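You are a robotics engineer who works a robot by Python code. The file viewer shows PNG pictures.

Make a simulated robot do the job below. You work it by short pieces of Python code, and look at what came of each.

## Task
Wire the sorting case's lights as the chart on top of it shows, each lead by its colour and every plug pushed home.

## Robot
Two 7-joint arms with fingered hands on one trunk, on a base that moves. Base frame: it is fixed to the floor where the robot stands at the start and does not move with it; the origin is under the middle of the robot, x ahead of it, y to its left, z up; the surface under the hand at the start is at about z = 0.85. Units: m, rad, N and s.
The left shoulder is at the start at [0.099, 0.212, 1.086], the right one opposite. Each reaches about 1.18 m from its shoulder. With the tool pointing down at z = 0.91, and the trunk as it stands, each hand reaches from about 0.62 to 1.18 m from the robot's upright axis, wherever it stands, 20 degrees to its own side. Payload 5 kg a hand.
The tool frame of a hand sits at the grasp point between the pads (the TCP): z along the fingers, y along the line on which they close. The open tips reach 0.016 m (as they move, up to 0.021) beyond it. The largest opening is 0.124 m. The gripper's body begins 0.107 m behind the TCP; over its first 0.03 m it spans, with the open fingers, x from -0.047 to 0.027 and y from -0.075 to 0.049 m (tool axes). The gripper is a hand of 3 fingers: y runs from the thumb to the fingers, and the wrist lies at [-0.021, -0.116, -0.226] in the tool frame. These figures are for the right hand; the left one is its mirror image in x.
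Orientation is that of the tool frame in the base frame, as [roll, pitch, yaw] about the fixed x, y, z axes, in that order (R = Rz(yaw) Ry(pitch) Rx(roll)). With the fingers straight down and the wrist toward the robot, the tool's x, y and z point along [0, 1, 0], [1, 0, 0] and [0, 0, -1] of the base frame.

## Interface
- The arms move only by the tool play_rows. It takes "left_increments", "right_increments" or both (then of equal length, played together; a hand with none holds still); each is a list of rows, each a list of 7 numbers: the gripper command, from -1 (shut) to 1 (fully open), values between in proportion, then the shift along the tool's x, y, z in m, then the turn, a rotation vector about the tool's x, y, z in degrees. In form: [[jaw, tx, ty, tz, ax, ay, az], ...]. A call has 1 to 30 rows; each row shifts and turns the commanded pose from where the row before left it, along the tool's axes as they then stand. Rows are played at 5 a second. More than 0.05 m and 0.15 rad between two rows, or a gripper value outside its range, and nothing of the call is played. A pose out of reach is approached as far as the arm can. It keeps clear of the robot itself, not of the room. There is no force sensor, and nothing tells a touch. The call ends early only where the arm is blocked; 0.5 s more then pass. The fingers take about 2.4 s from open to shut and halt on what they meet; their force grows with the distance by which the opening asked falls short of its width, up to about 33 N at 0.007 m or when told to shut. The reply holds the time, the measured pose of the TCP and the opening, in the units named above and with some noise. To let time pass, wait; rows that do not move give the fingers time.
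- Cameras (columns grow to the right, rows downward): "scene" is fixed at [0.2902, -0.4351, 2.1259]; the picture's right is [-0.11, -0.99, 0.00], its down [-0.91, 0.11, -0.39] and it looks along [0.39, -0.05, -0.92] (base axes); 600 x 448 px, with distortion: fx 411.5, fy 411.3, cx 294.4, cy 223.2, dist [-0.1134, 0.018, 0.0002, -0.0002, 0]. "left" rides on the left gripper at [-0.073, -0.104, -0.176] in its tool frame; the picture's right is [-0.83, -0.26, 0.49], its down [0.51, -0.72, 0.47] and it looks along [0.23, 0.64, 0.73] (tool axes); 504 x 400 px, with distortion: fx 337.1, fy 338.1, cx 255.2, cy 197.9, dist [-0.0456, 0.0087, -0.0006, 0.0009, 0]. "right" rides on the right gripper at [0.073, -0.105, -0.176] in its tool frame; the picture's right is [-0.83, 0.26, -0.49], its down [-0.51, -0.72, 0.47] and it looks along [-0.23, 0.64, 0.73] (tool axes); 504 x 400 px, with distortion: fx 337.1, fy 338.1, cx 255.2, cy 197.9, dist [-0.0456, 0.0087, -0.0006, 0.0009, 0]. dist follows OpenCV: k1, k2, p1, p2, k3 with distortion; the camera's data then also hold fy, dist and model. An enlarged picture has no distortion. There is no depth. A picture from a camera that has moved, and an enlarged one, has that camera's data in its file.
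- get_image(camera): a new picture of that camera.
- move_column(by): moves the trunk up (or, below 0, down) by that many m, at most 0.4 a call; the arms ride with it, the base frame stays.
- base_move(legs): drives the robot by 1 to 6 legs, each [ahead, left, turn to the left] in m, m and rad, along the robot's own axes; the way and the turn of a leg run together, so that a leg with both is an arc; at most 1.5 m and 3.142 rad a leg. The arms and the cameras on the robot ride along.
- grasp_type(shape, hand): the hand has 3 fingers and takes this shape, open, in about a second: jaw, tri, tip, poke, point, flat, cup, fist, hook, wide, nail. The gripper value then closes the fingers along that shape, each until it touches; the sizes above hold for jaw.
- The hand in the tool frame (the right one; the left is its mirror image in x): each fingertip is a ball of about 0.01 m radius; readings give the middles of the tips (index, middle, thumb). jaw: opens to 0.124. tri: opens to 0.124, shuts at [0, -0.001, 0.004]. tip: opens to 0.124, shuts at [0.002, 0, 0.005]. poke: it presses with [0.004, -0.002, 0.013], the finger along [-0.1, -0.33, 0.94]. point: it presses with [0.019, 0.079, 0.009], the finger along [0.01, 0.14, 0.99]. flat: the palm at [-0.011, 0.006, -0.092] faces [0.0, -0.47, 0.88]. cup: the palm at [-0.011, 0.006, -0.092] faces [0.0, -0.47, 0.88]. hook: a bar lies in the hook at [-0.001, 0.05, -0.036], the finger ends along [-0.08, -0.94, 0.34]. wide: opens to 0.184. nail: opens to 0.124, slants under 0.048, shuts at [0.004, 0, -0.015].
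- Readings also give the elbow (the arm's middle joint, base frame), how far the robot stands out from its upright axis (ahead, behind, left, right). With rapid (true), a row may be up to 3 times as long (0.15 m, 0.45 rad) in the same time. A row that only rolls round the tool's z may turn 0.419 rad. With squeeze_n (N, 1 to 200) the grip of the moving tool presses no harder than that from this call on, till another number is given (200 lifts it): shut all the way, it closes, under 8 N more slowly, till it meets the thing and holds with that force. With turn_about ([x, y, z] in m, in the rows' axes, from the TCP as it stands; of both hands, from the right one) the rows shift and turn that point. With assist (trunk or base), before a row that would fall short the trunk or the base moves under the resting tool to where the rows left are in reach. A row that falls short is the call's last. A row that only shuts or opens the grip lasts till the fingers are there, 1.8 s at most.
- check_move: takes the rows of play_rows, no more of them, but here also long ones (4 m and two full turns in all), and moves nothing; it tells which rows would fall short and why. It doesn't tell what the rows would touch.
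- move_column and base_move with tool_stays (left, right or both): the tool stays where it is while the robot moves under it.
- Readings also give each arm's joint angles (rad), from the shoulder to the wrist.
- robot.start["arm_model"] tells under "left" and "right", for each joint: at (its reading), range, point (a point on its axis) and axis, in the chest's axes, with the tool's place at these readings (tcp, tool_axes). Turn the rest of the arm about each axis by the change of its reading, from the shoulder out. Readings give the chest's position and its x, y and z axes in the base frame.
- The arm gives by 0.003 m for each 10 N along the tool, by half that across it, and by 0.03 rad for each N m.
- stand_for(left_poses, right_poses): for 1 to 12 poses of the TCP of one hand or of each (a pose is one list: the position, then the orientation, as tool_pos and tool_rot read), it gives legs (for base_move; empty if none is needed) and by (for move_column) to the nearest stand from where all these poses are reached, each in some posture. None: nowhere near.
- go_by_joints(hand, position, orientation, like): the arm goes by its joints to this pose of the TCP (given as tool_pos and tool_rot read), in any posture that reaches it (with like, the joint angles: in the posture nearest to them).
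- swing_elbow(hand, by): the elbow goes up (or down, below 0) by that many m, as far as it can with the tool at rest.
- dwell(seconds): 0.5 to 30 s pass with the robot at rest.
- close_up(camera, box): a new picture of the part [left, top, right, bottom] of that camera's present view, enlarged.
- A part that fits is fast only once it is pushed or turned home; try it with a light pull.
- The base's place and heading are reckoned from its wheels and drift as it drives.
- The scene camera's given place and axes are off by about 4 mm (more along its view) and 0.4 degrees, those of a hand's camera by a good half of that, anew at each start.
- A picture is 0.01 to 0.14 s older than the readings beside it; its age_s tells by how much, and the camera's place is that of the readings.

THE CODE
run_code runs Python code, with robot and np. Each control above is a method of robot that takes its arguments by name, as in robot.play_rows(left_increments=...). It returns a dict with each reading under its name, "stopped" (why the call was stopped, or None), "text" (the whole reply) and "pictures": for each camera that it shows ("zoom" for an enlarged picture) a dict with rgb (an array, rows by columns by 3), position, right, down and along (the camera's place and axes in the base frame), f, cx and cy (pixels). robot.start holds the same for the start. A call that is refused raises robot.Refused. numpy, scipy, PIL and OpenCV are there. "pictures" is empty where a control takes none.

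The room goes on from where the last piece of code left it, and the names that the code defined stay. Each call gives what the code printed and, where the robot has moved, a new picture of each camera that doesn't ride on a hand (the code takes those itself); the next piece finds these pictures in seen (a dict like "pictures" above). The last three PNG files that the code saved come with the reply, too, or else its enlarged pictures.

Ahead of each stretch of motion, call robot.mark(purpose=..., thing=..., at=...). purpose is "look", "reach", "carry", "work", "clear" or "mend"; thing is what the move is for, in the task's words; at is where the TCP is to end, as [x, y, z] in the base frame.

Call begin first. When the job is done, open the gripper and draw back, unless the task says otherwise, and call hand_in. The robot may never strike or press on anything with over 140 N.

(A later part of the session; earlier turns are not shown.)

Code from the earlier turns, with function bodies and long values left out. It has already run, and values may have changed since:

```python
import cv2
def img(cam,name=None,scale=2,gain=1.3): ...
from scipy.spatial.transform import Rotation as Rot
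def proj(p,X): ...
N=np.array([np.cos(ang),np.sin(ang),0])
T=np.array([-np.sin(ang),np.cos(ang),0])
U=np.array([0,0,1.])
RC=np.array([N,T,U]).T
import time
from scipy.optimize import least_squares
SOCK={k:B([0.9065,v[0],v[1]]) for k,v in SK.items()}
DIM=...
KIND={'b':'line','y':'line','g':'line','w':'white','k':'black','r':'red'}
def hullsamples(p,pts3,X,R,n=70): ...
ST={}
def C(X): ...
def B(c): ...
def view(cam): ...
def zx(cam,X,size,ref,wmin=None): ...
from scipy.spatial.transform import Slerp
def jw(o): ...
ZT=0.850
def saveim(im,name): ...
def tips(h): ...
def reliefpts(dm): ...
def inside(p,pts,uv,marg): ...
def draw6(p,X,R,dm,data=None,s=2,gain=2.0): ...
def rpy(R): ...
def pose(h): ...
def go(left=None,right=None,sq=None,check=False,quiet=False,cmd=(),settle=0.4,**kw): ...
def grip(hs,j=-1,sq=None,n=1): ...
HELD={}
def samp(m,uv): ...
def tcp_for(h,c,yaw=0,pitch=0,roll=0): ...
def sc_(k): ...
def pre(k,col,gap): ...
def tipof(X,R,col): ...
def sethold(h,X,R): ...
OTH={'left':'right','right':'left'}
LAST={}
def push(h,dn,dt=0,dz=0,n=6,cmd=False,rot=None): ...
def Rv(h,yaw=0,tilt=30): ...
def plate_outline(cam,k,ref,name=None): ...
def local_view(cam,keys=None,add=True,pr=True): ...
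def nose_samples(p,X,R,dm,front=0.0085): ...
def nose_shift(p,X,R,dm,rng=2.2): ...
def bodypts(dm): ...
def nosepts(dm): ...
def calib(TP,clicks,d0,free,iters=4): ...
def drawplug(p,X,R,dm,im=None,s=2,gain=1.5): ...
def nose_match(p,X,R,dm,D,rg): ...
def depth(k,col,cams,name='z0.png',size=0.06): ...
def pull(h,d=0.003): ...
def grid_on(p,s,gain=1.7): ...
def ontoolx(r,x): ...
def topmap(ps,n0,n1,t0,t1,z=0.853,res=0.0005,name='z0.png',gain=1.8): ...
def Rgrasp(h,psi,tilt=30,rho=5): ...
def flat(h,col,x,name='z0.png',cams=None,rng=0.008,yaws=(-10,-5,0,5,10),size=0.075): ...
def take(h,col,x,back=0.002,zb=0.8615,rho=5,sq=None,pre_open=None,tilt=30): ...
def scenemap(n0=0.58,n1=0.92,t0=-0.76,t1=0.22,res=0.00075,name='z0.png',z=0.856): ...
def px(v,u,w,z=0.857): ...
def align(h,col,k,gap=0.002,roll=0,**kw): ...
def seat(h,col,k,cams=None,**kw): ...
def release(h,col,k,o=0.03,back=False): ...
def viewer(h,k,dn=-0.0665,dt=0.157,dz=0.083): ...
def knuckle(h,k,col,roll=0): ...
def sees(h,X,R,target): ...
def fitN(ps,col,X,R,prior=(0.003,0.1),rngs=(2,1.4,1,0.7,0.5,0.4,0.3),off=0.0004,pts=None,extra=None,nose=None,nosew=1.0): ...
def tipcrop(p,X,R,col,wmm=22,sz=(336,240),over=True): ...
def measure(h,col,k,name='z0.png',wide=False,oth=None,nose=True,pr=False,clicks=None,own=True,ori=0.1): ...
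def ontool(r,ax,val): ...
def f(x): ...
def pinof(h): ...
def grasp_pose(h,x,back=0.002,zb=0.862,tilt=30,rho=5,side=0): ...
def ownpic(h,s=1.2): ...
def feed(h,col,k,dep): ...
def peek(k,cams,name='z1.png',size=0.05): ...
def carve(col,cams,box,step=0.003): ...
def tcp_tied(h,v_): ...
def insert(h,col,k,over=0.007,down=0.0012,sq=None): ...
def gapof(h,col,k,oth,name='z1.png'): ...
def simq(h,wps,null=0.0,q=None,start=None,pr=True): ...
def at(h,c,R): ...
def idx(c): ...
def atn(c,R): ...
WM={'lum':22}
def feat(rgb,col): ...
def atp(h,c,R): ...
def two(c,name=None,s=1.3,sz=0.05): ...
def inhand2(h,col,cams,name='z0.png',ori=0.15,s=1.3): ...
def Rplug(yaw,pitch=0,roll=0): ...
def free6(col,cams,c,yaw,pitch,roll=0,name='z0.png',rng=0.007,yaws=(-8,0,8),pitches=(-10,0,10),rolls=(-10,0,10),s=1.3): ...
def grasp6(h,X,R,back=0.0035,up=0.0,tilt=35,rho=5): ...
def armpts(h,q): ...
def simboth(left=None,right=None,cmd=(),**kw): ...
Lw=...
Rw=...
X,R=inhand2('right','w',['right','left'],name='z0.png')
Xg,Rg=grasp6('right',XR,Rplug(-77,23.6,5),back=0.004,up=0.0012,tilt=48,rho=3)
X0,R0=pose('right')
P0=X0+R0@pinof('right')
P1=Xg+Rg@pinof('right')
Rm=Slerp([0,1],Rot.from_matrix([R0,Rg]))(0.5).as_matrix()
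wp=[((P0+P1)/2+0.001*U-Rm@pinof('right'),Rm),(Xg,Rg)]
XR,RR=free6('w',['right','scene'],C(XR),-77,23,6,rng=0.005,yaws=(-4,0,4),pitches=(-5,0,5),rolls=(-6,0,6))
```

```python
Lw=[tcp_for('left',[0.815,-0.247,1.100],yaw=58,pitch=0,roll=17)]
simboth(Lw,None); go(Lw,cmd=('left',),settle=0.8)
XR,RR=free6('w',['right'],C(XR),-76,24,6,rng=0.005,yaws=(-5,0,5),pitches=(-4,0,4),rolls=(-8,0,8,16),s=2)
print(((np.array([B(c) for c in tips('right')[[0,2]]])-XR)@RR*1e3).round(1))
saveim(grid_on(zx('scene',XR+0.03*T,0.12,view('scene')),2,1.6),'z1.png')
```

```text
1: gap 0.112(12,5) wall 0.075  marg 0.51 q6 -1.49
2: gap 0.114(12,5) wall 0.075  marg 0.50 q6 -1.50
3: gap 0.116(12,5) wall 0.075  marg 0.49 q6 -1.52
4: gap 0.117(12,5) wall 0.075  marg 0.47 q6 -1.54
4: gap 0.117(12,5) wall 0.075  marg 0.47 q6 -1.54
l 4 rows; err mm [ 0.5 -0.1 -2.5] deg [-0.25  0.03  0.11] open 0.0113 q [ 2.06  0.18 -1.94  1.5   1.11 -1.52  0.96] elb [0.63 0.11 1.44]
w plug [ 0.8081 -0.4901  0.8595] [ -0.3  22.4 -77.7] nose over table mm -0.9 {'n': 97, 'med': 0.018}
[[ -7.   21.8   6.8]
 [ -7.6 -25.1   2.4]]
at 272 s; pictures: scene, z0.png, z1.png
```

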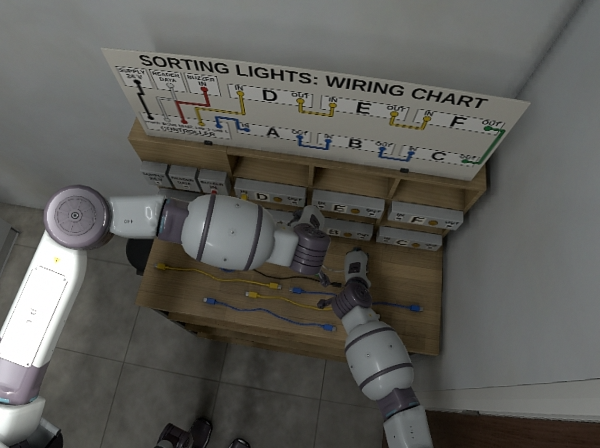

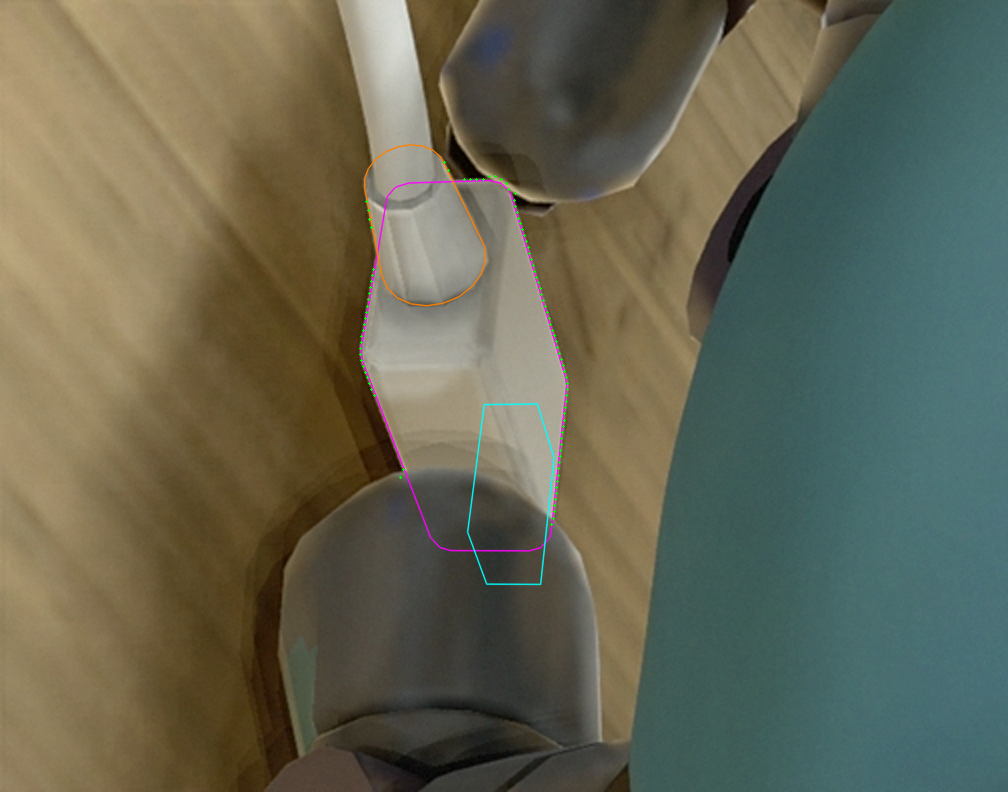

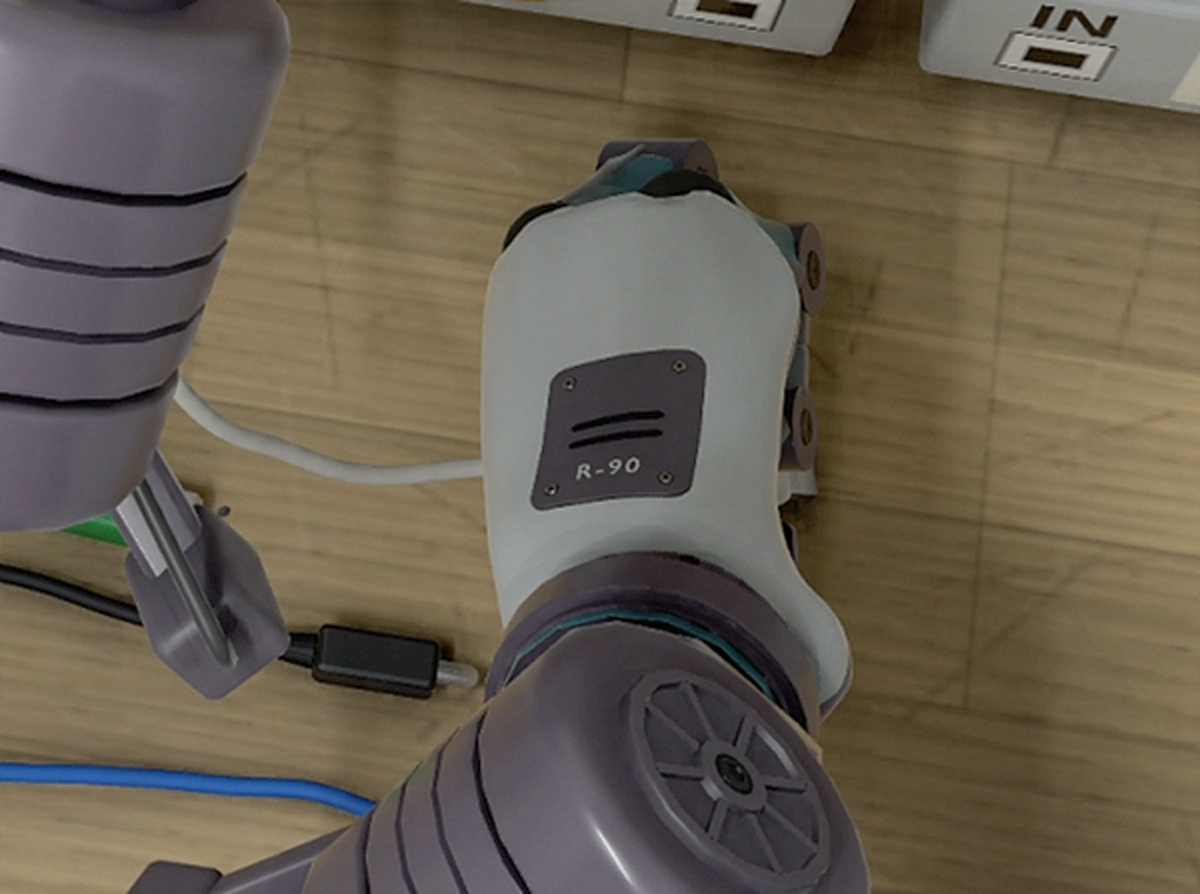

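```python
los=XR-view('right')['position']; los/=np.linalg.norm(los); XR=XR+los*(0.0011/los[2]); print(C(XR))
Xg,Rg=grasp6('right',XR,Rplug(-77.7,22.4,0),back=0.0035,up=0.0005,tilt=48,rho=2.5)
go(right=[(Xg,Rg,jw(0.025))],v=0.004,w=0.05); print(((np.array([B(c) for c in tips('right')[[0,2]]])-XR)@RR*1e3).round(1))
grip(['right'],sq=16,n=2); tp=np.array([B(c) for c in tips('right')[[0,2]]]); print(((tp-XR)@RR*1e3).round(1))
sethold('right',XR+RR[:,1]*((tp.mean(0)-XR)@RR[:,1]),RR)
X,R=inhand2('right','w',['right'],s=2)
```

```text
[ 0.8066 -0.489   0.8606]
r 2 rows; err mm [ 0.9 -1.2  1. ] deg [-0.23  0.25  0.1 ] open 0.0253 q [ 1.4   0.78 -1.52  1.52  0.5  -0.84  0.54] elb [ 0.29 -0.61  1.19]
[[ -2.8  22.4   1.9]
 [ -3.2 -20.4   3.5]]
r open 0.0119 tips [0.0051, 0.014, -0.0154] [0.003, -0.0181, -0.0168] dev [ 0.8 -1.1  1.2]
[[ -3.7  15.6   2.1]
 [ -3.3 -16.6   3.2]]
r plug [ 0.8063 -0.4899  0.862 ] [ -6.   24.8 -78.2] tips in plug [[-4.1, 16.0, 1.9], [-3.5, -16.1, -0.1]] {'n': 74, 'med': 0.018}
at 275 s; pictures: scene, z0.png
```

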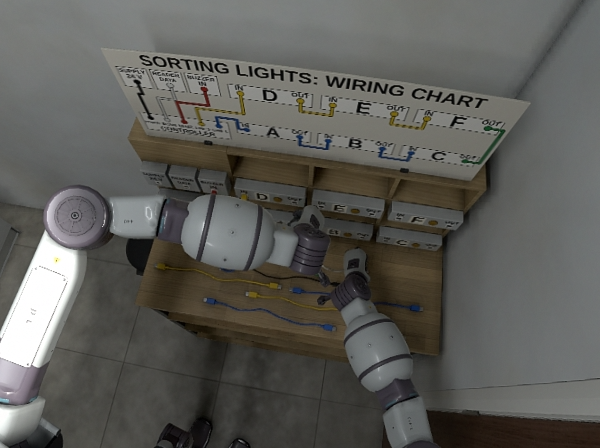

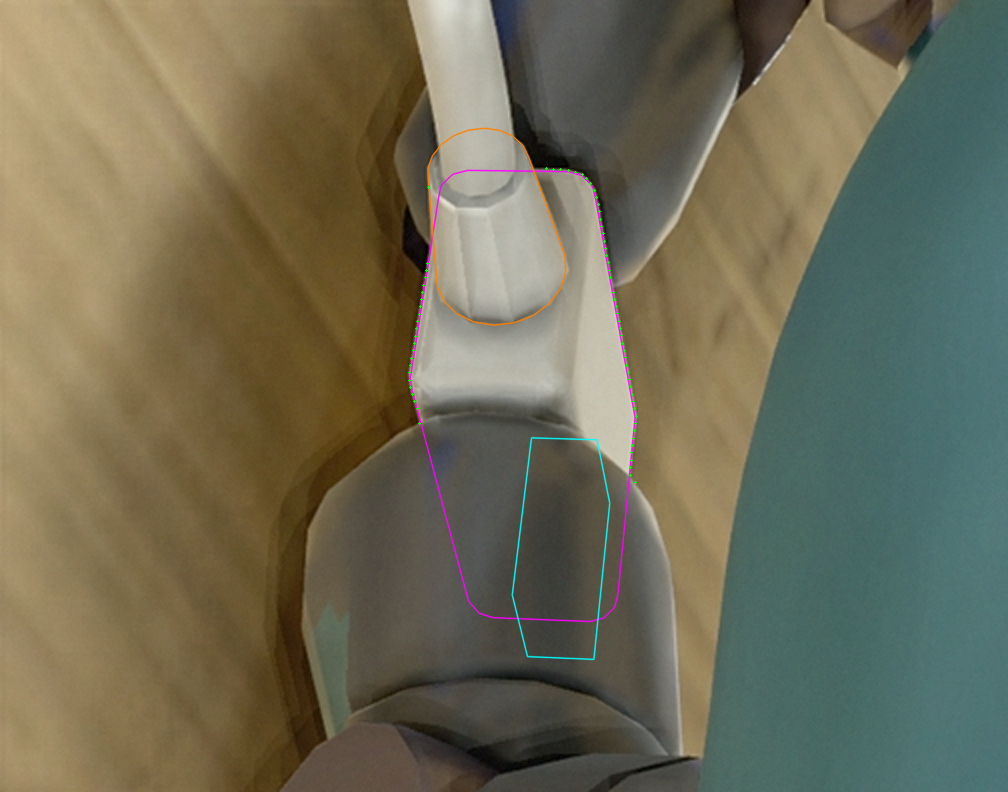

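```python
Lw=[tcp_for('left',[0.80,-0.17,1.14],yaw=45,roll=8),tcp_for('left',[0.775,0.0,1.15],yaw=20),tcp_for('left',[0.785,0.135,1.06],yaw=5),tcp_for('left',[0.835,0.125,0.925]),tcp_for('left',pre('SCAN','w',0.009))+(None,0.012)]
Rw=[tcp_for('right',[0.79,-0.43,0.97],yaw=-62,pitch=14),tcp_for('right',[0.78,-0.235,1.12],yaw=-20,pitch=10),tcp_for('right',[0.79,-0.085,1.14],yaw=8,pitch=5),tcp_for('right',[0.835,-0.015,1.125],yaw=22),tcp_for('right',[0.848,-0.005,1.118],yaw=25)]
simboth(Lw,Rw,v=0.035)
print(sees('right',*Rw[-1][:2],SOCK['SCAN']))
knuckle('left','SCAN','w'); knuckle('right','READ','w')
go(Lw,Rw,v=0.035,check=True);
```

```text
1: gap 0.106(12,5) wall 0.080 chord 0.301 marg 0.49 0.97 q6 -1.52 -0.84
3: gap 0.107(12,5) wall 0.067 chord 0.292 marg 0.52 0.85 q6 -1.48 -0.85
5: gap 0.117(12,5) wall 0.057 chord 0.279 marg 0.59 0.72 q6 -1.42 -0.86
7: gap 0.142(9,8) wall 0.050 chord 0.260 marg 0.50 0.64 q6 -1.34 -0.79
9: gap 0.123(9,8) wall 0.048 chord 0.241 marg 0.38 0.58 q6 -1.25 -0.71
11: gap 0.111(9,8) wall 0.052 chord 0.227 marg 0.29 0.56 q6 -1.12 -0.64
13: gap 0.108(9,8) wall 0.063 chord 0.221 marg 0.24 0.56 q6 -0.96 -0.56
15: gap 0.113(9,9) wall 0.080 chord 0.226 marg 0.23 0.58 q6 -0.77 -0.46
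17: gap 0.120(9,9) wall 0.107 chord 0.238 marg 0.27 0.64 q6 -0.56 -0.36
19: gap 0.112(8,9) wall 0.131 chord 0.232 marg 0.34 0.71 q6 -0.41 -0.38
21: gap 0.103(8,9) wall 0.161 chord 0.233 marg 0.46 0.82 q6 -0.27 -0.47
23: gap 0.117(8,9) wall 0.189 chord 0.249 marg 0.50 0.83 q6 -0.16 -0.59
25: gap 0.120(8,11) wall 0.201 chord 0.255 marg 0.52 0.80 q6 -0.13 -0.63
27: gap 0.117(8,11) wall 0.210 chord 0.258 marg 0.53 0.78 q6 -0.11 -0.67
29: gap 0.115(8,11) wall 0.212 chord 0.258 marg 0.52 0.78 q6 -0.10 -0.69
29: gap 0.115(8,11) wall 0.212 chord 0.258 marg 0.52 0.78 q6 -0.10 -0.69
clear 57 mm, px 86,246, dist 0.42, az 60, el 38
knuckle clearance mm [15.  7.  7. 14.] at t,z [0.078 0.969] tool z [ 0.57 -0.06 -0.82] y [ 0.11 -0.98  0.15]
knuckle clearance mm [19.  3. -3. -0.] at t,z [0.103 1.133] tool z [ 0.77  0.1  -0.63] y [-0.01  0.99  0.14]
29 rows: every row is in reach
left fingertips at the last pose, as now bent (base frame): [[0.865, -0.138, 0.899], [0.84, -0.107, 0.967], [0.872, -0.107, 0.898]]
right fingertips at the last pose, as now bent (base frame): [[0.808, -0.215, 1.119], [0.782, -0.246, 1.165], [0.814, -0.247, 1.119]]
at 275 s; pictures: scene
```

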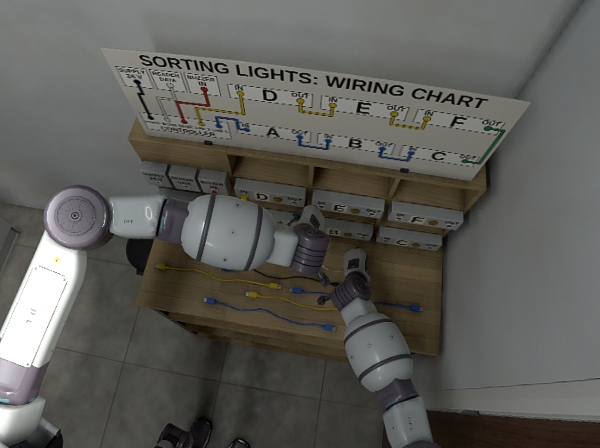

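```python
robot.mark(purpose='carry',thing='white lead to SCAN',at=Lw[-1][0].tolist())
go(Lw,Rw,v=0.035,settle=0.5)
print(ST['t'],ST['left_fingertips'],ST['right_fingertips'])
img('right','z1.png',2,1.5)
Xt,Rt=pose('left'); X=Xt+Rt@HELD['left'][0]; R=Rt@HELD['left'][1]
ps=[zx('left',X,0.05,local_view('left')),zx('right',X+0.01*N,0.06,local_view('right')),zx('scene',X+0.01*N,0.08,local_view('scene'))]
saveim(np.hstack([draw6(p,X,R,DIM['white'],None,s=1.3,gain=1.5)[:514] for p in ps[:2]]),'z0.png'); saveim(draw6(ps[2],X,R,DIM['white'],None,s=2,gain=1.5),'z2.png')
```

```text
l 29 rows; err mm [ 0.4 -0.3  2.2] deg [ 0.37 -0.21  0.07] open 0.0113 q [ 1.78  1.16 -2.06  1.79  0.65 -0.11  0.07] elb [0.5  0.53 1.31]
r 29 rows; err mm [ 0.5 -1.8 -0.9] deg [ 0.23 -0.1   0.01] open 0.0106 q [ 1.61  0.39 -1.43  1.5   2.1  -0.64 -1.83] elb [ 0.44 -0.49  1.24]
281.7 [[-0.0029, 0.0154, 0.005], [0.0134, -0.0016, -0.0716], [0.0006, -0.0164, 0.0026]] [[0.0059, 0.0145, -0.014], [-0.0122, -0.0027, -0.0704], [0.0038, -0.0178, -0.0167]]
   left tie BZR[-0.9  1.8] Din[-1.5  2. ] POW[-0.1  0.8] L1[-1.2  0.9] Ain[-1.6  1. ] bad []
   right tie SUP[-2.  -1.7] READ[-1.9 -1.5] BZR[-1.7 -1.4] SCAN[-2.2 -1.1] BUZZ[-2.2 -1. ] L2[-2. -1.] bad []
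   scene tie SUP[0. 0.] READ[ 0.  -0.1] BZR[0. 0.] Din[ 0. -0.] Dout[-0.   0.1] Ein[-0.  -0.2] Eout[-0.1  0.1] Fin[-0.2 -0.2] Fout[-0.2 -0.2] Bin[ 0.1 -0.4] Cin[-0.  -0.1] Cout[ 0.1 -0.1] bad []
at 282 s; pictures: scene, z1.png, z0.png, z2.png
```

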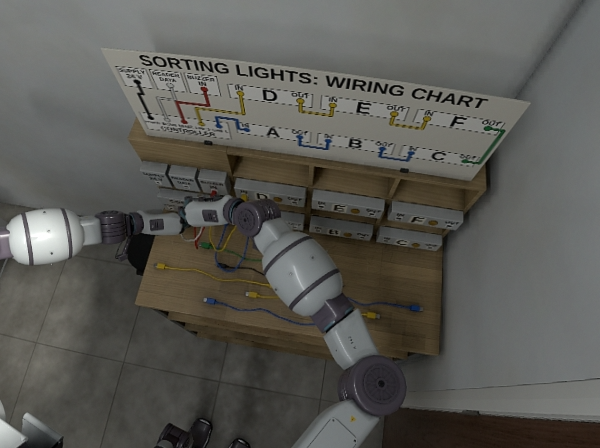

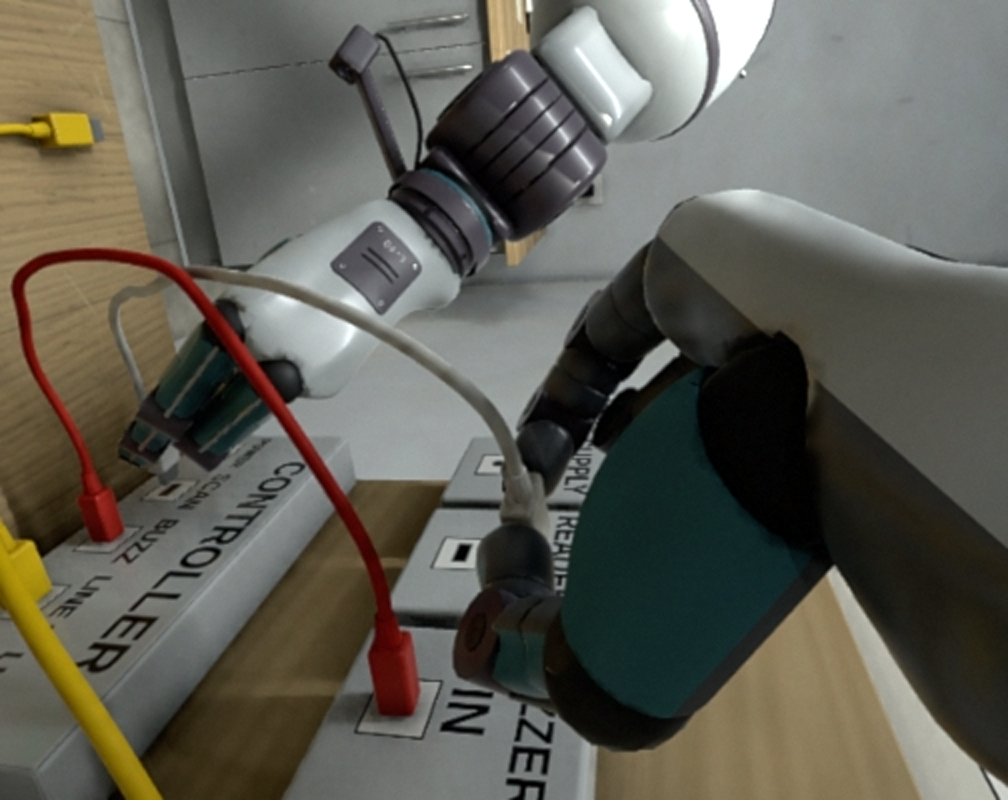

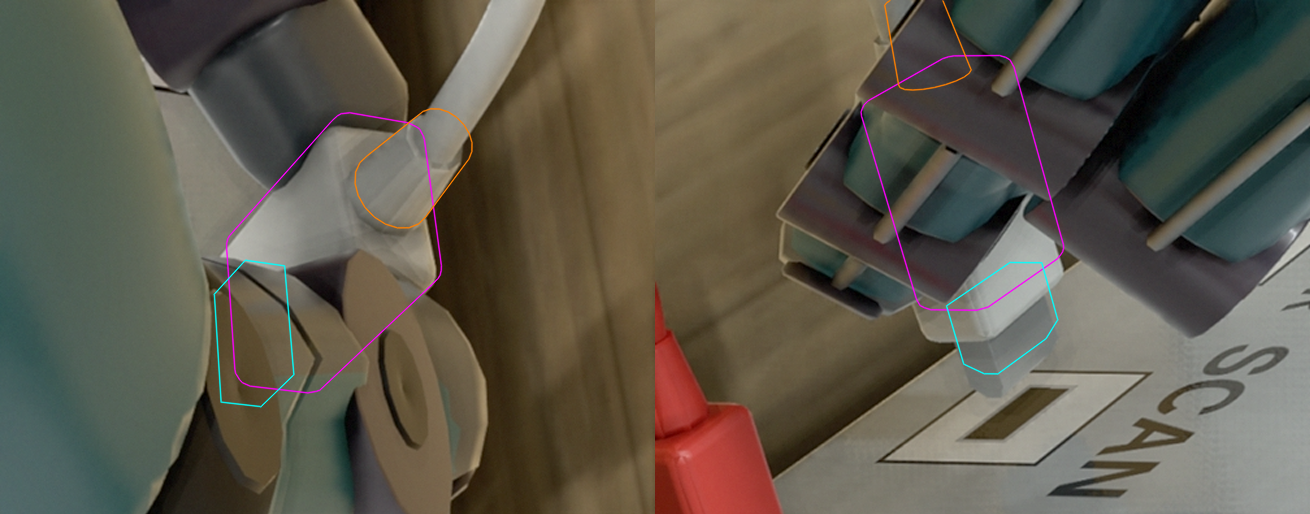

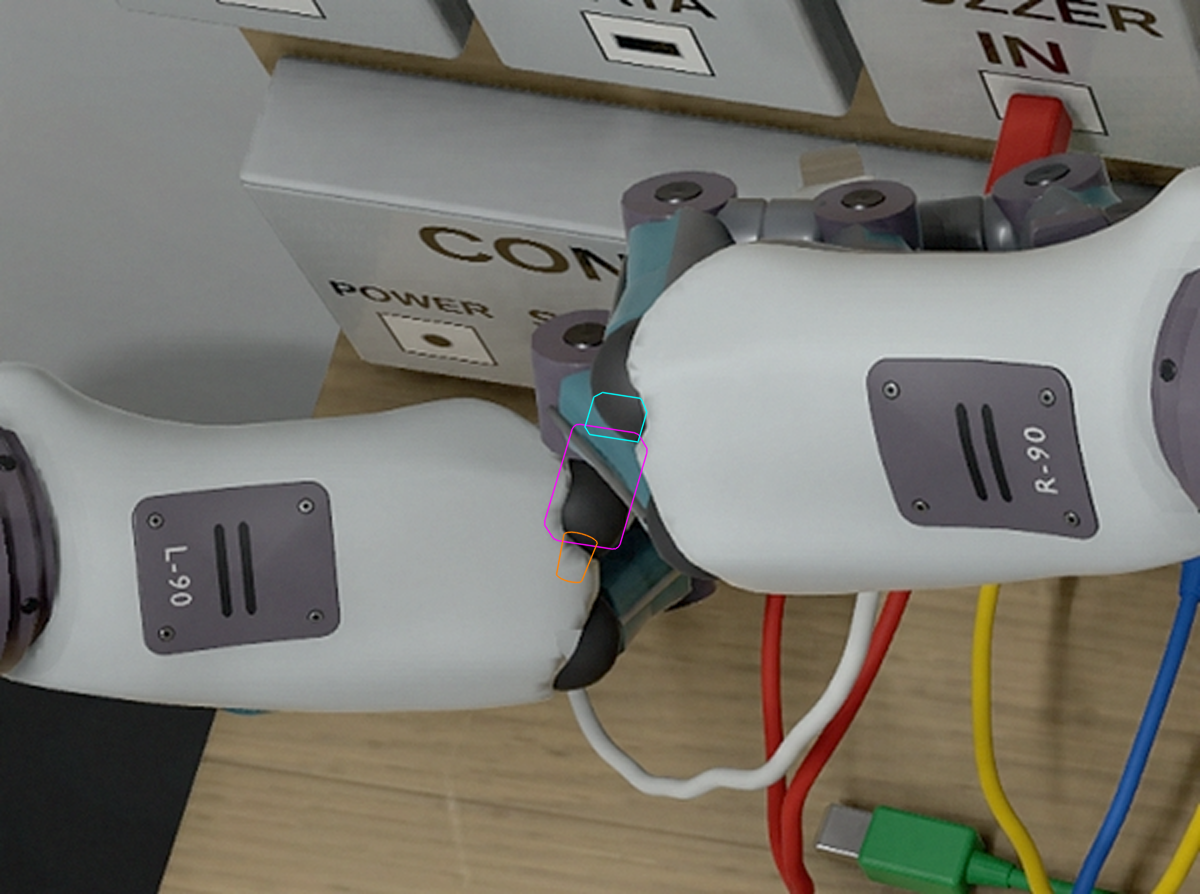

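```python
def okcol(rgb,col):
    f=rgb; L_=f.mean(-1)
    if col=='w': return (L_>WM['lum'])&(f[...,2]>0.74*f[...,0])&(f[...,1]>0.90*f[...,0])&(f[...,1]<1.13*f[...,0])&(f[...,1]>0.95*f[...,2])
    if col=='k': return (L_<WM.get('klum',32))&(f[...,1]<1.25*f[...,0]+2)&(f[...,2]>0.7*f[...,0]-1.5)
def esamples(p,X,R,dm,n=200):
    mm=p['f']/((X-p['position'])@p['along'])/1000; body=bodypts(dm); rel=reliefpts(dm); ns=nosepts(dm); cam=R.T@(p['position']-X); out=[]
    m3,u,nr=hullsamples(p,body,X,R,n); ok=~inside(p,X+rel@R.T,u,0.5*mm); out.append((m3[ok],u[ok],nr[ok],np.zeros(ok.sum(),int)))
    m3,u,nr=hullsamples(p,rel,X,R,60); ok=~inside(p,X+body@R.T,u,0.5*mm)&(m3[:,0]>rel[:,0].min()+0.0005); out.append((m3[ok],u[ok],nr[ok],np.ones(ok.sum(),int)))
    m3,u,nr=hullsamples(p,ns,X,R,70); ok=~inside(p,X+body@R.T,u,0.5*mm)&((X+m3@R.T-SOCK['L1'])@N<-0.0005); out.append((m3[ok],u[ok],nr[ok],np.full(ok.sum(),2)))
    return [np.concatenate(z) for z in zip(*out)]+[mm]
def prep(p):
    if 'lg' not in p:
        f=np.asarray(p['rgb']).astype(np.float32); p['sm']=cv2.GaussianBlur(f,(0,0),0.9); p['lg']=np.log(p['sm']+12)
    return p
def eprof(p,col,u,nr,kind,mm,rng,D=np.zeros(2)):
    s=np.arange(-rng*mm,rng*mm+.01,0.5); uv=u[:,None]+D+nr[:,None]*s[None,:,None]; tg=np.c_[-nr[:,1],nr[:,0]][:,None]
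    g=sum(samp(p['lg'],uv+nr[:,None]+tg*k)-samp(p['lg'],uv-nr[:,None]+tg*k) for k in(-1.5,0,1.5))/3; g=np.linalg.norm(g,axis=2)
    ins=okcol(samp(p['sm'],uv-nr[:,None]*max(2.5,0.45*mm)),col)&okcol(samp(p['sm'],uv-nr[:,None]*1.2*mm),col)
    ins[kind==2]=samp(p['sm'],uv[kind==2]-nr[kind==2][:,None]*0.6*mm).mean(-1)>25
    return s,g*ins
def eshift(p,col,X,R,dm,rng=3.0,step=0.25,hide=None):
    prep(p); m3,u,nr,kind,mm=esamples(p,X,R,dm)
    if hide is not None: ok=~hide(m3,u,kind); m3,u,nr,kind=m3[ok],u[ok],nr[ok],kind[ok]
    s,g=eprof(p,col,u,nr,kind,mm,rng*1.45); g=np.tanh(g/0.25); gr=np.arange(-rng,rng+.01,step)*mm; D=np.array([[i,j] for j in gr for i in gr])
    sc=np.array([np.tanh(eprof(p,col,u,nr,kind,mm,0.001,d_)[1][:,0]/0.25).mean() for d_ in D]); j=np.argmax(sc)
    return D[j]/mm,sc[j]
def efit(ps,col,X,R,ofs0=None,rngs=(0.9,0.7,0.5,0.4,0.3),prior=(0.003,0.08),off=0.0003,extra=None,hides=None,clicks=()):
    dm=DIM[KIND[col]]; X0,R0=X.copy(),R.copy(); n=len(ps); x=np.zeros(6+2*n)
    un=lambda x:(X0+R0@x[:3],R0@Rot.from_rotvec(x[3:6]).as_matrix()); of=lambda x,i:x[6+2*i]*ps[i]['right']+x[7+2*i]*ps[i]['down']
    for it,rg in enumerate(rngs):
        X,R=un(x); data=[]
        for i,p in enumerate(ps):
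            prep(p); o_=of(x,i)+(ofs0[i] if it==0 and ofs0 is not None else 0); m3,u,nr,kind,mm=esamples(p,X+o_,R,dm)
            s,g=eprof(p,col,u,nr,kind,mm,rg+1/mm); w_=g*np.exp(-0.5*(s/(rg*mm))**2); w_[:,[0,-1]]=0; pk=np.zeros_like(g,bool); pk[:,1:-1]=(g[:,1:-1]>=g[:,2:])&(g[:,1:-1]>=g[:,:-2])&(g[:,2:]>0)&(g[:,:-2]>0)
            w_*=pk; j=w_.argmax(1); ok=g[np.arange(len(j)),j]*pk[np.arange(len(j)),j]>0.05
            if hides and hides[i] is not None: ok&=~hides[i](m3,u,kind)
            if ok.any(): data.append((p,m3[ok],u[ok]+nr[ok]*s[j][ok,None],nr[ok],mm,i))
        sg=max(0.08,rg*0.25)
        def res(x):
            X,R=un(x); r_=np.concatenate([((proj(p,X+of(x,i)+m3@R.T)-tu)*nr).sum(1)/mm/max(sg,0.35/mm) for p,m3,tu,nr,mm,i in data])
            e=[np.sign(r_)*np.sqrt(np.log1p(r_**2))*0.6,x[:3]/prior[0],x[3:6]/prior[1],x[6:]/off]
            for i,m3,uv,sd_ in clicks:
                mm=ps[i]['f']/((X-ps[i]['position'])@ps[i]['along'])/1000; e.append((proj(ps[i],X+of(x,i)+R@m3)-uv)/mm/sd_)
            if extra: e.append(extra(X,R))
            return np.concatenate(e)
        so=least_squares(res,x,x_scale=[.001]*3+[.05]*3+[.001]*(2*n)); x=so.x
    X,R=un(x); nn=sum(len(d[1]) for d in data)
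    return X,R,dict(n=[sum(len(d[1]) for d in data if d[5]==i) for i in range(n)],inl=int((np.abs(so.fun[:nn])<0.65).sum()),off=(x[6:]*1e3).round(1)),data,[of(x,i) for i in range(n)]
def emeasure(h,col,k,cams=None,name='z0.png',rng=2.5,X=None,R=None,hides=None,ori=0.08,gain=1.6,hold=True,extra=None):
    dm=DIM[KIND[col]]; cams=cams or [h,OTH[h]]; vs=[local_view(c,pr=False) for c in cams]; Xt,Rt=pose(h); tp=Xt+np.array(ST[h+'_fingertips'])[[0,2]]@Rt.T
    if X is None: X=Xt+Rt@HELD[h][0]; R=Rt@HELD[h][1]
    ps=[zx(c,X+(0.008*R[:,0] if c!=h else 0),0.05 if c!='scene' else 0.08,v_) for c,v_ in zip(cams,vs)]; hides=hides or [None]*len(ps)
    sh=[eshift(p,col,X,R,dm,rng=rng,hide=hd) for p,hd in zip(ps,hides)]; print('  shifts',[(s_[0].round(2).tolist(),round(float(s_[1]),2)) for s_ in sh])
    o0=[(s_[0][0]*p['right']+s_[0][1]*p['down'])*1e-3 for s_,p in zip(sh,ps)]
    X,R,q,data,ofs=efit(ps,col,X,R,ofs0=o0,hides=hides,prior=(0.004,ori),extra=extra or (lambda X,R:[(tp.mean(0)-X)@R[:,1]/0.0012]))
    print(h[0],k,'plug',rpy(R),'tip-sock',((tipof(X,R,col)-SOCK[k])@RC*1e3).round(1),'gap',round(((SOCK[k]-X)@N-dm['L']/2)*1e3,2),'tips',((tp-X)@R*1e3).round(1).tolist(),q)
    s=1.7 if len(ps)<3 else 1.3; ims=[draw6(p,X+f,R,dm,data,s=s*396/p['rgb'].shape[0],gain=gain)[:int(s*394)] for p,f in zip(ps,ofs)]
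    ims=[im[:,int(im.shape[1]*.12):int(im.shape[1]*.88)] for im in ims]; saveim(np.hstack(ims),name)
    if hold: sethold(h,X,R)
    LAST.update(ps=ps,X=X,R=R,ofs=ofs); return X,R
WM['lum']=36; HL0=HELD['left']
X,R=emeasure('left','w','SCAN',rng=3.5,hides=[lambda m,u,k:k==2,lambda m,u,k:m[:,0]<0.006])
```

```text
Traceback (most recent call last):
  File "code142", line 54, in emeasure
    sh=[eshift(p,col,X,R,dm,rng=rng,hide=hd) for p,hd in zip(ps,hides)]; print('  shifts',[(s_[0].round(2).tolist(),round(float(s_[1]),2)) for s_ in sh])
        ~~~~~~^^^^^^^^^^^^^^^^^^^^^^^^^^^^^^
  File "code142", line 25, in eshift
    s,g=eprof(p,col,u,nr,kind,mm,rng*1.45); g=np.tanh(g/0.25); gr=np.arange(-rng,rng+.01,step)*mm; D=np.array([[i,j] for j in gr for i in gr])
        ~~~~~^^^^^^^^^^^^^^^^^^^^^^^^^^^^^
  File "code142", line 20, in eprof
    ins[kind==2]=samp(p['sm'],uv[kind==2]-nr[kind==2][:,None]*0.6*mm).mean(-1)>25
                 ~~~~^^^^^^^^^^^^^^^^^^^^^^^^^^^^^^^^^^^^^^^^^^^^^^^^
  File "code34", line 17, in samp
    return cv2.remap(np.asarray(m),uv[...,0],uv[...,1],cv2.INTER_LINEAR,borderMode=cv2.BORDER_REPLICATE).reshape(sh+m.shape[2:])
           ~~~~~~~~~^^^^^^^^^^^^^^^^^^^^^^^^^^^^^^^^^^^^^^^^^^^^^^^^^^^^^^^^^^^^^^^^^^^^^^^^^^^^^^^^^^^^
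cv2.error: OpenCV(4.12.0) /io/opencv/modules/imgproc/src/imgwarp.cpp:1703: error: (-215:Assertion failed) !_map1.empty() in function 'remap'
at 282 s; pictures: 2884_zoom.png, 2886_zoom.png, 2887_zoom.png
```

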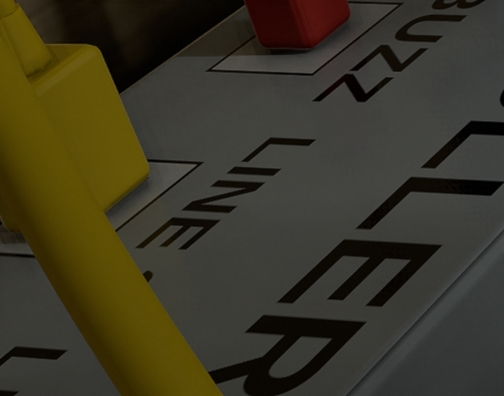

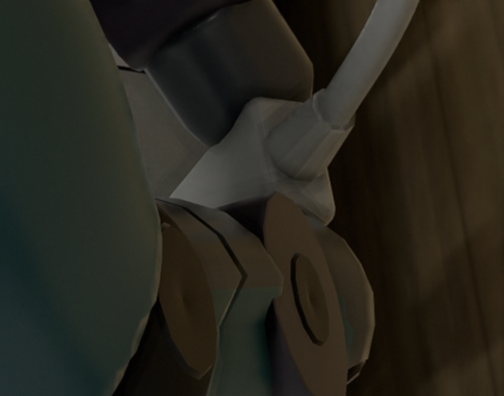

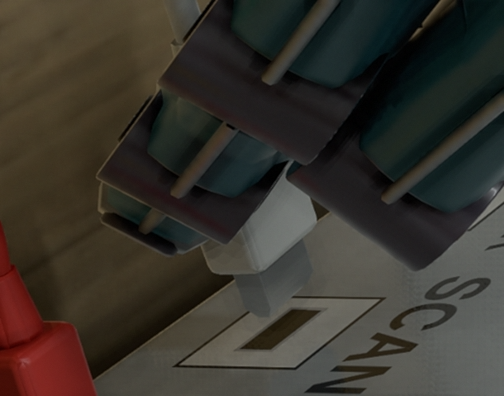

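```python
def eprof(p,col,u,nr,kind,mm,rng,D=np.zeros(2)):
    s=np.arange(-rng*mm,rng*mm+.01,0.5); uv=u[:,None]+D+nr[:,None]*s[None,:,None]; tg=np.c_[-nr[:,1],nr[:,0]][:,None]
    g=sum(samp(p['lg'],uv+nr[:,None]+tg*k)-samp(p['lg'],uv-nr[:,None]+tg*k) for k in(-1.5,0,1.5))/3; g=np.linalg.norm(g,axis=2)
    ins=okcol(samp(p['sm'],uv-nr[:,None]*max(2.5,0.45*mm)),col)&okcol(samp(p['sm'],uv-nr[:,None]*1.2*mm),col)
    if (kind==2).any(): ins[kind==2]=samp(p['sm'],uv[kind==2]-nr[kind==2][:,None]*0.6*mm).mean(-1)>25
    return s,g*ins
WM['lum']=27
hid_own=lambda m,u,k:(k==2)|((m[:,0]>-0.011)&(m[:,2]<0))|((m[:,0]>0.011)&(m[:,1]>-0.005))
X,R=emeasure('left','w','SCAN',rng=3.5,hides=[hid_own,lambda m,u,k:m[:,0]<0.006],gain=2.0)
```

```text
shifts [([-0.5, 1.25], 0.58), ([0.25, 3.25], 0.45)]
l SCAN plug [-2.5 -1.2  3.2] tip-sock [-4.7  0.5  1.6] gap 14.67 tips [[-7.0, -15.4, 2.3], [-7.4, 16.6, 3.1]] {'n': [60, 96], 'inl': 128, 'off': array([ 0.1, -0.1,  0.1,  0.1])}
at 282 s; pictures: z0.png
```

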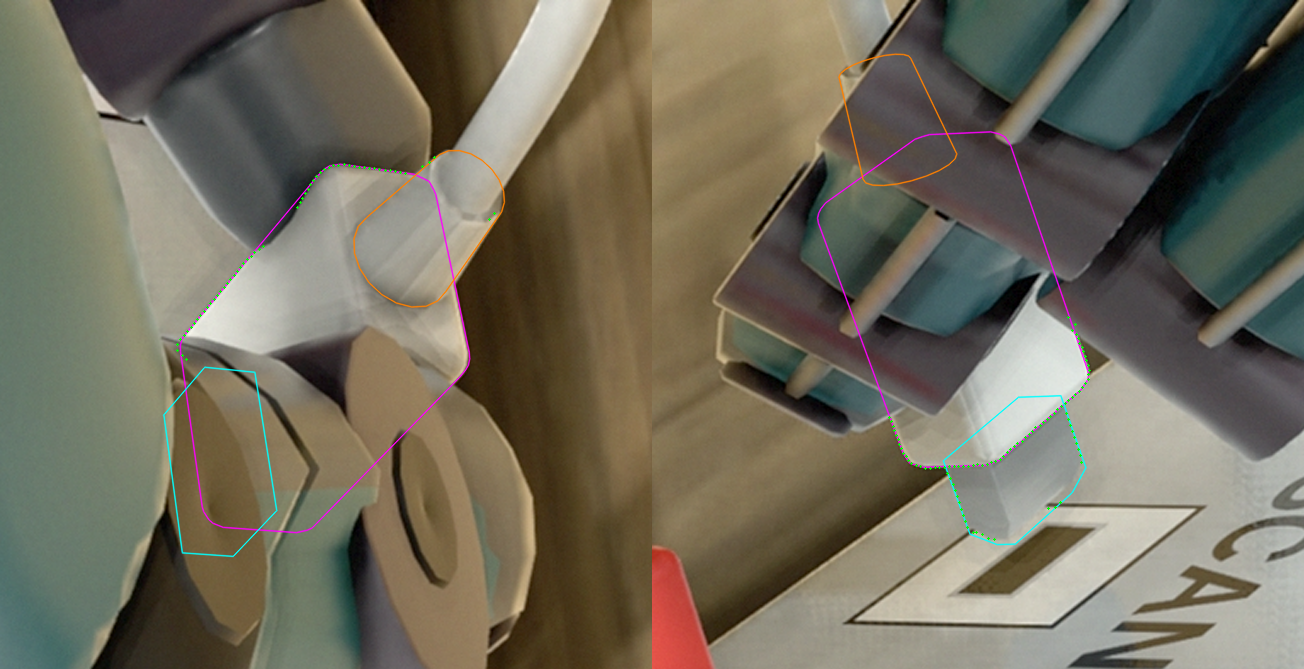

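```python
robot.mark(purpose='work',thing='white plug into SCAN',at=tcp_for('left',pre('SCAN','w',-0.01))[0].tolist())
go(left=[tcp_for('left',pre('SCAN','w',0.0015))],v=0.003,w=0.03)
X,R=emeasure('left','w','SCAN',rng=2.0,hides=[hid_own,lambda m,u,k:m[:,0]<0.006],gain=2.0)
c_,A_=tipcrop(LAST['ps'][1],X+LAST['ofs'][1],R,'w',over=False,sz=(600,420),wmm=26); d_,A_=tipcrop(LAST['ps'][1],X+LAST['ofs'][1],R,'w',over=True,sz=(600,420),wmm=26); saveim(np.hstack([c_,d_]),'z1.png')
```

```text
l 3 rows; err mm [ 0.2  0.5 -0.4] deg [-0.28  0.19 -0.02] open 0.0113 q [ 1.98  1.08 -2.34  1.76  0.74 -0.02  0.04] elb [0.53 0.51 1.35]
  shifts [([-1.0, -0.25], 0.56), ([1.0, 0.25], 0.6)]
l SCAN plug [0.8 1.  0.6] tip-sock [-1.1  0.6  0.3] gap 11.09 tips [[-7.4, -15.2, 1.3], [-7.5, 16.8, 1.5]] {'n': [69, 96], 'inl': 116, 'off': array([-0. , -0.1,  0. , -0. ])}
at 283 s; pictures: scene, z0.png, z1.png
```

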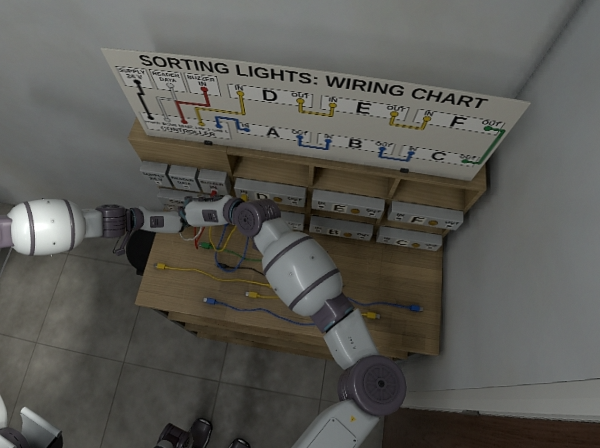

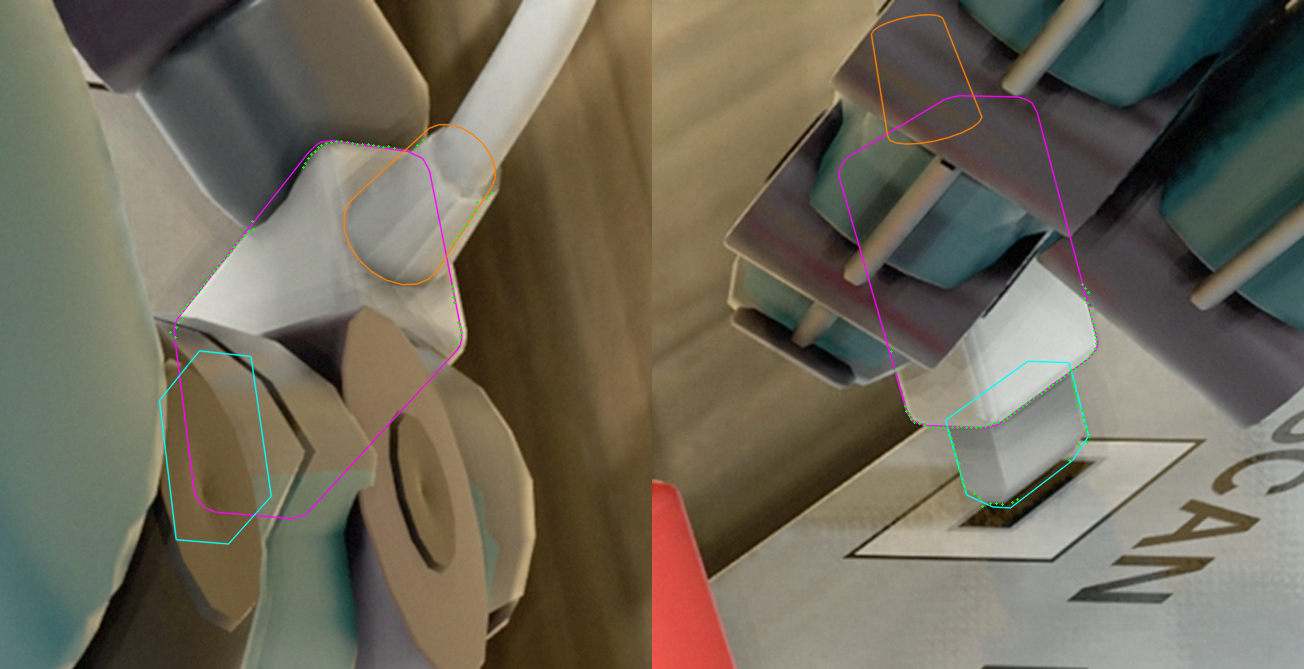

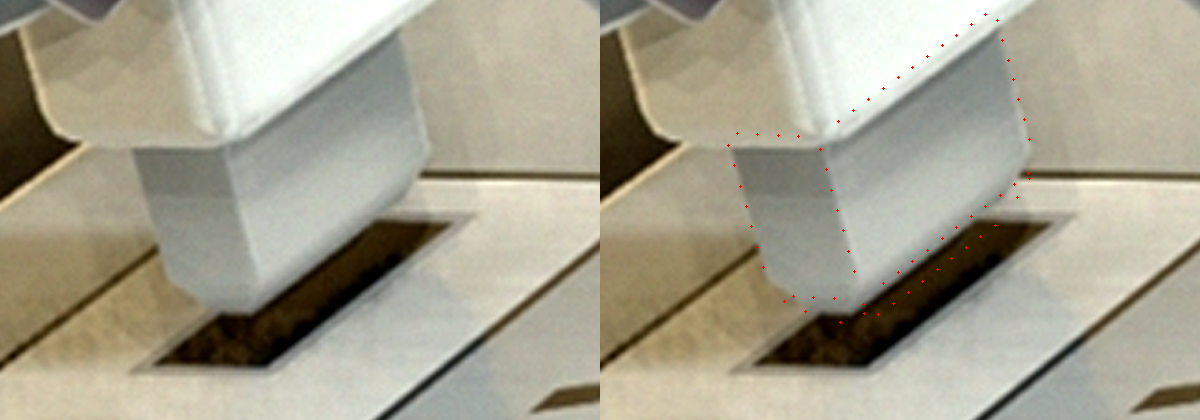

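```python
DIM['white']['nl']=0.0097
insert('left','w','SCAN',over=0.006,down=0.0008,sq=20)
print(ST['left_fingertips'])
def egap(h,col,k,cams,name='z0.png',hides=None,g0=None,roll=0,gain=1.9):
    dm=DIM[KIND[col]]; home=SOCK[k]-N*dm['L']/2; R0_=Rplug(0,0,roll); hides=hides or [None]*len(cams)
    ps=[prep(zx(c,home+0.004*N,0.05 if c!='scene' else 0.08,local_view(c,pr=False))) for c in cams]; gs=np.arange(-0.001,dm['nl']+0.003,0.0003); tot=np.zeros(len(gs)); each=[]
    for p,hd in zip(ps,hides):
        sc=np.array([eshift(p,col,home-g*N,R0_,dm,rng=0.5,step=0.5,hide=lambda m,u,kk:(kk==2)|(hd(m,u,kk) if hd else False))[1] for g in gs]); tot+=sc; each.append(round(float(gs[np.argmax(np.convolve(sc,np.ones(3)/3,'same'))]*1e3),1))
    g=gs[np.argmax(np.convolve(tot,np.ones(3)/3,'same'))] if g0 is None else g0
    ex=lambda X,R:((X+R[:,0]*(dm['L']/2+dm['nl']/2)-SOCK[k])@RC)[1:]/0.0002
    X,R,q,data,ofs=efit(ps,col,home-g*N,R0_,rngs=(0.7,0.5,0.4,0.3),prior=(0.003,np.array([0.1 if dm['nw']==dm['nh'] else 0.02,0.02,0.02])),extra=ex,hides=[(lambda hd:lambda m,u,kk:(kk==2)|(hd(m,u,kk) if hd else False))(hd) for hd in hides])
    gap=(SOCK[k]-X)@N-dm['L']/2; print(k,'gap mm',round(gap*1e3,2),'each',each,rpy(R),q)
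    s=1.7 if len(ps)<3 else 1.3; ims=[draw6(p,X+f,R,dm,data,s=s*396/p['rgb'].shape[0],gain=gain)[:int(s*394)] for p,f in zip(ps,ofs)]
    saveim(np.hstack([im[:,int(im.shape[1]*.12):int(im.shape[1]*.88)] for im in ims]),name); LAST['ps']=ps; return gap
g=egap('left','w','SCAN',['left','right'],hides=[hid_own,lambda m,u,k:m[:,0]<0.006])
saveim(grid_on(LAST['ps'][1],2,2.0),'z1.png')
```

```text
l 6 rows; err mm [-6.5 -1.9 -0. ] deg [-0.14  0.14 -0.27] open 0.0112 q [ 2.01  1.05 -2.37  1.72  0.75  0.01  0.06] elb [0.54 0.5  1.36]
[[-0.0043, 0.0155, 0.0052], [0.0134, -0.0016, -0.0716], [-0.0023, -0.0162, 0.0025]]
SCAN gap mm 3.65 each [6.8, 1.4] [ 0.4 -0.   0.8] {'n': [53, 45], 'inl': 56, 'off': array([-0.3, -0.1, -0.4,  0. ])}
at 285 s; pictures: scene, z0.png, z1.png
```

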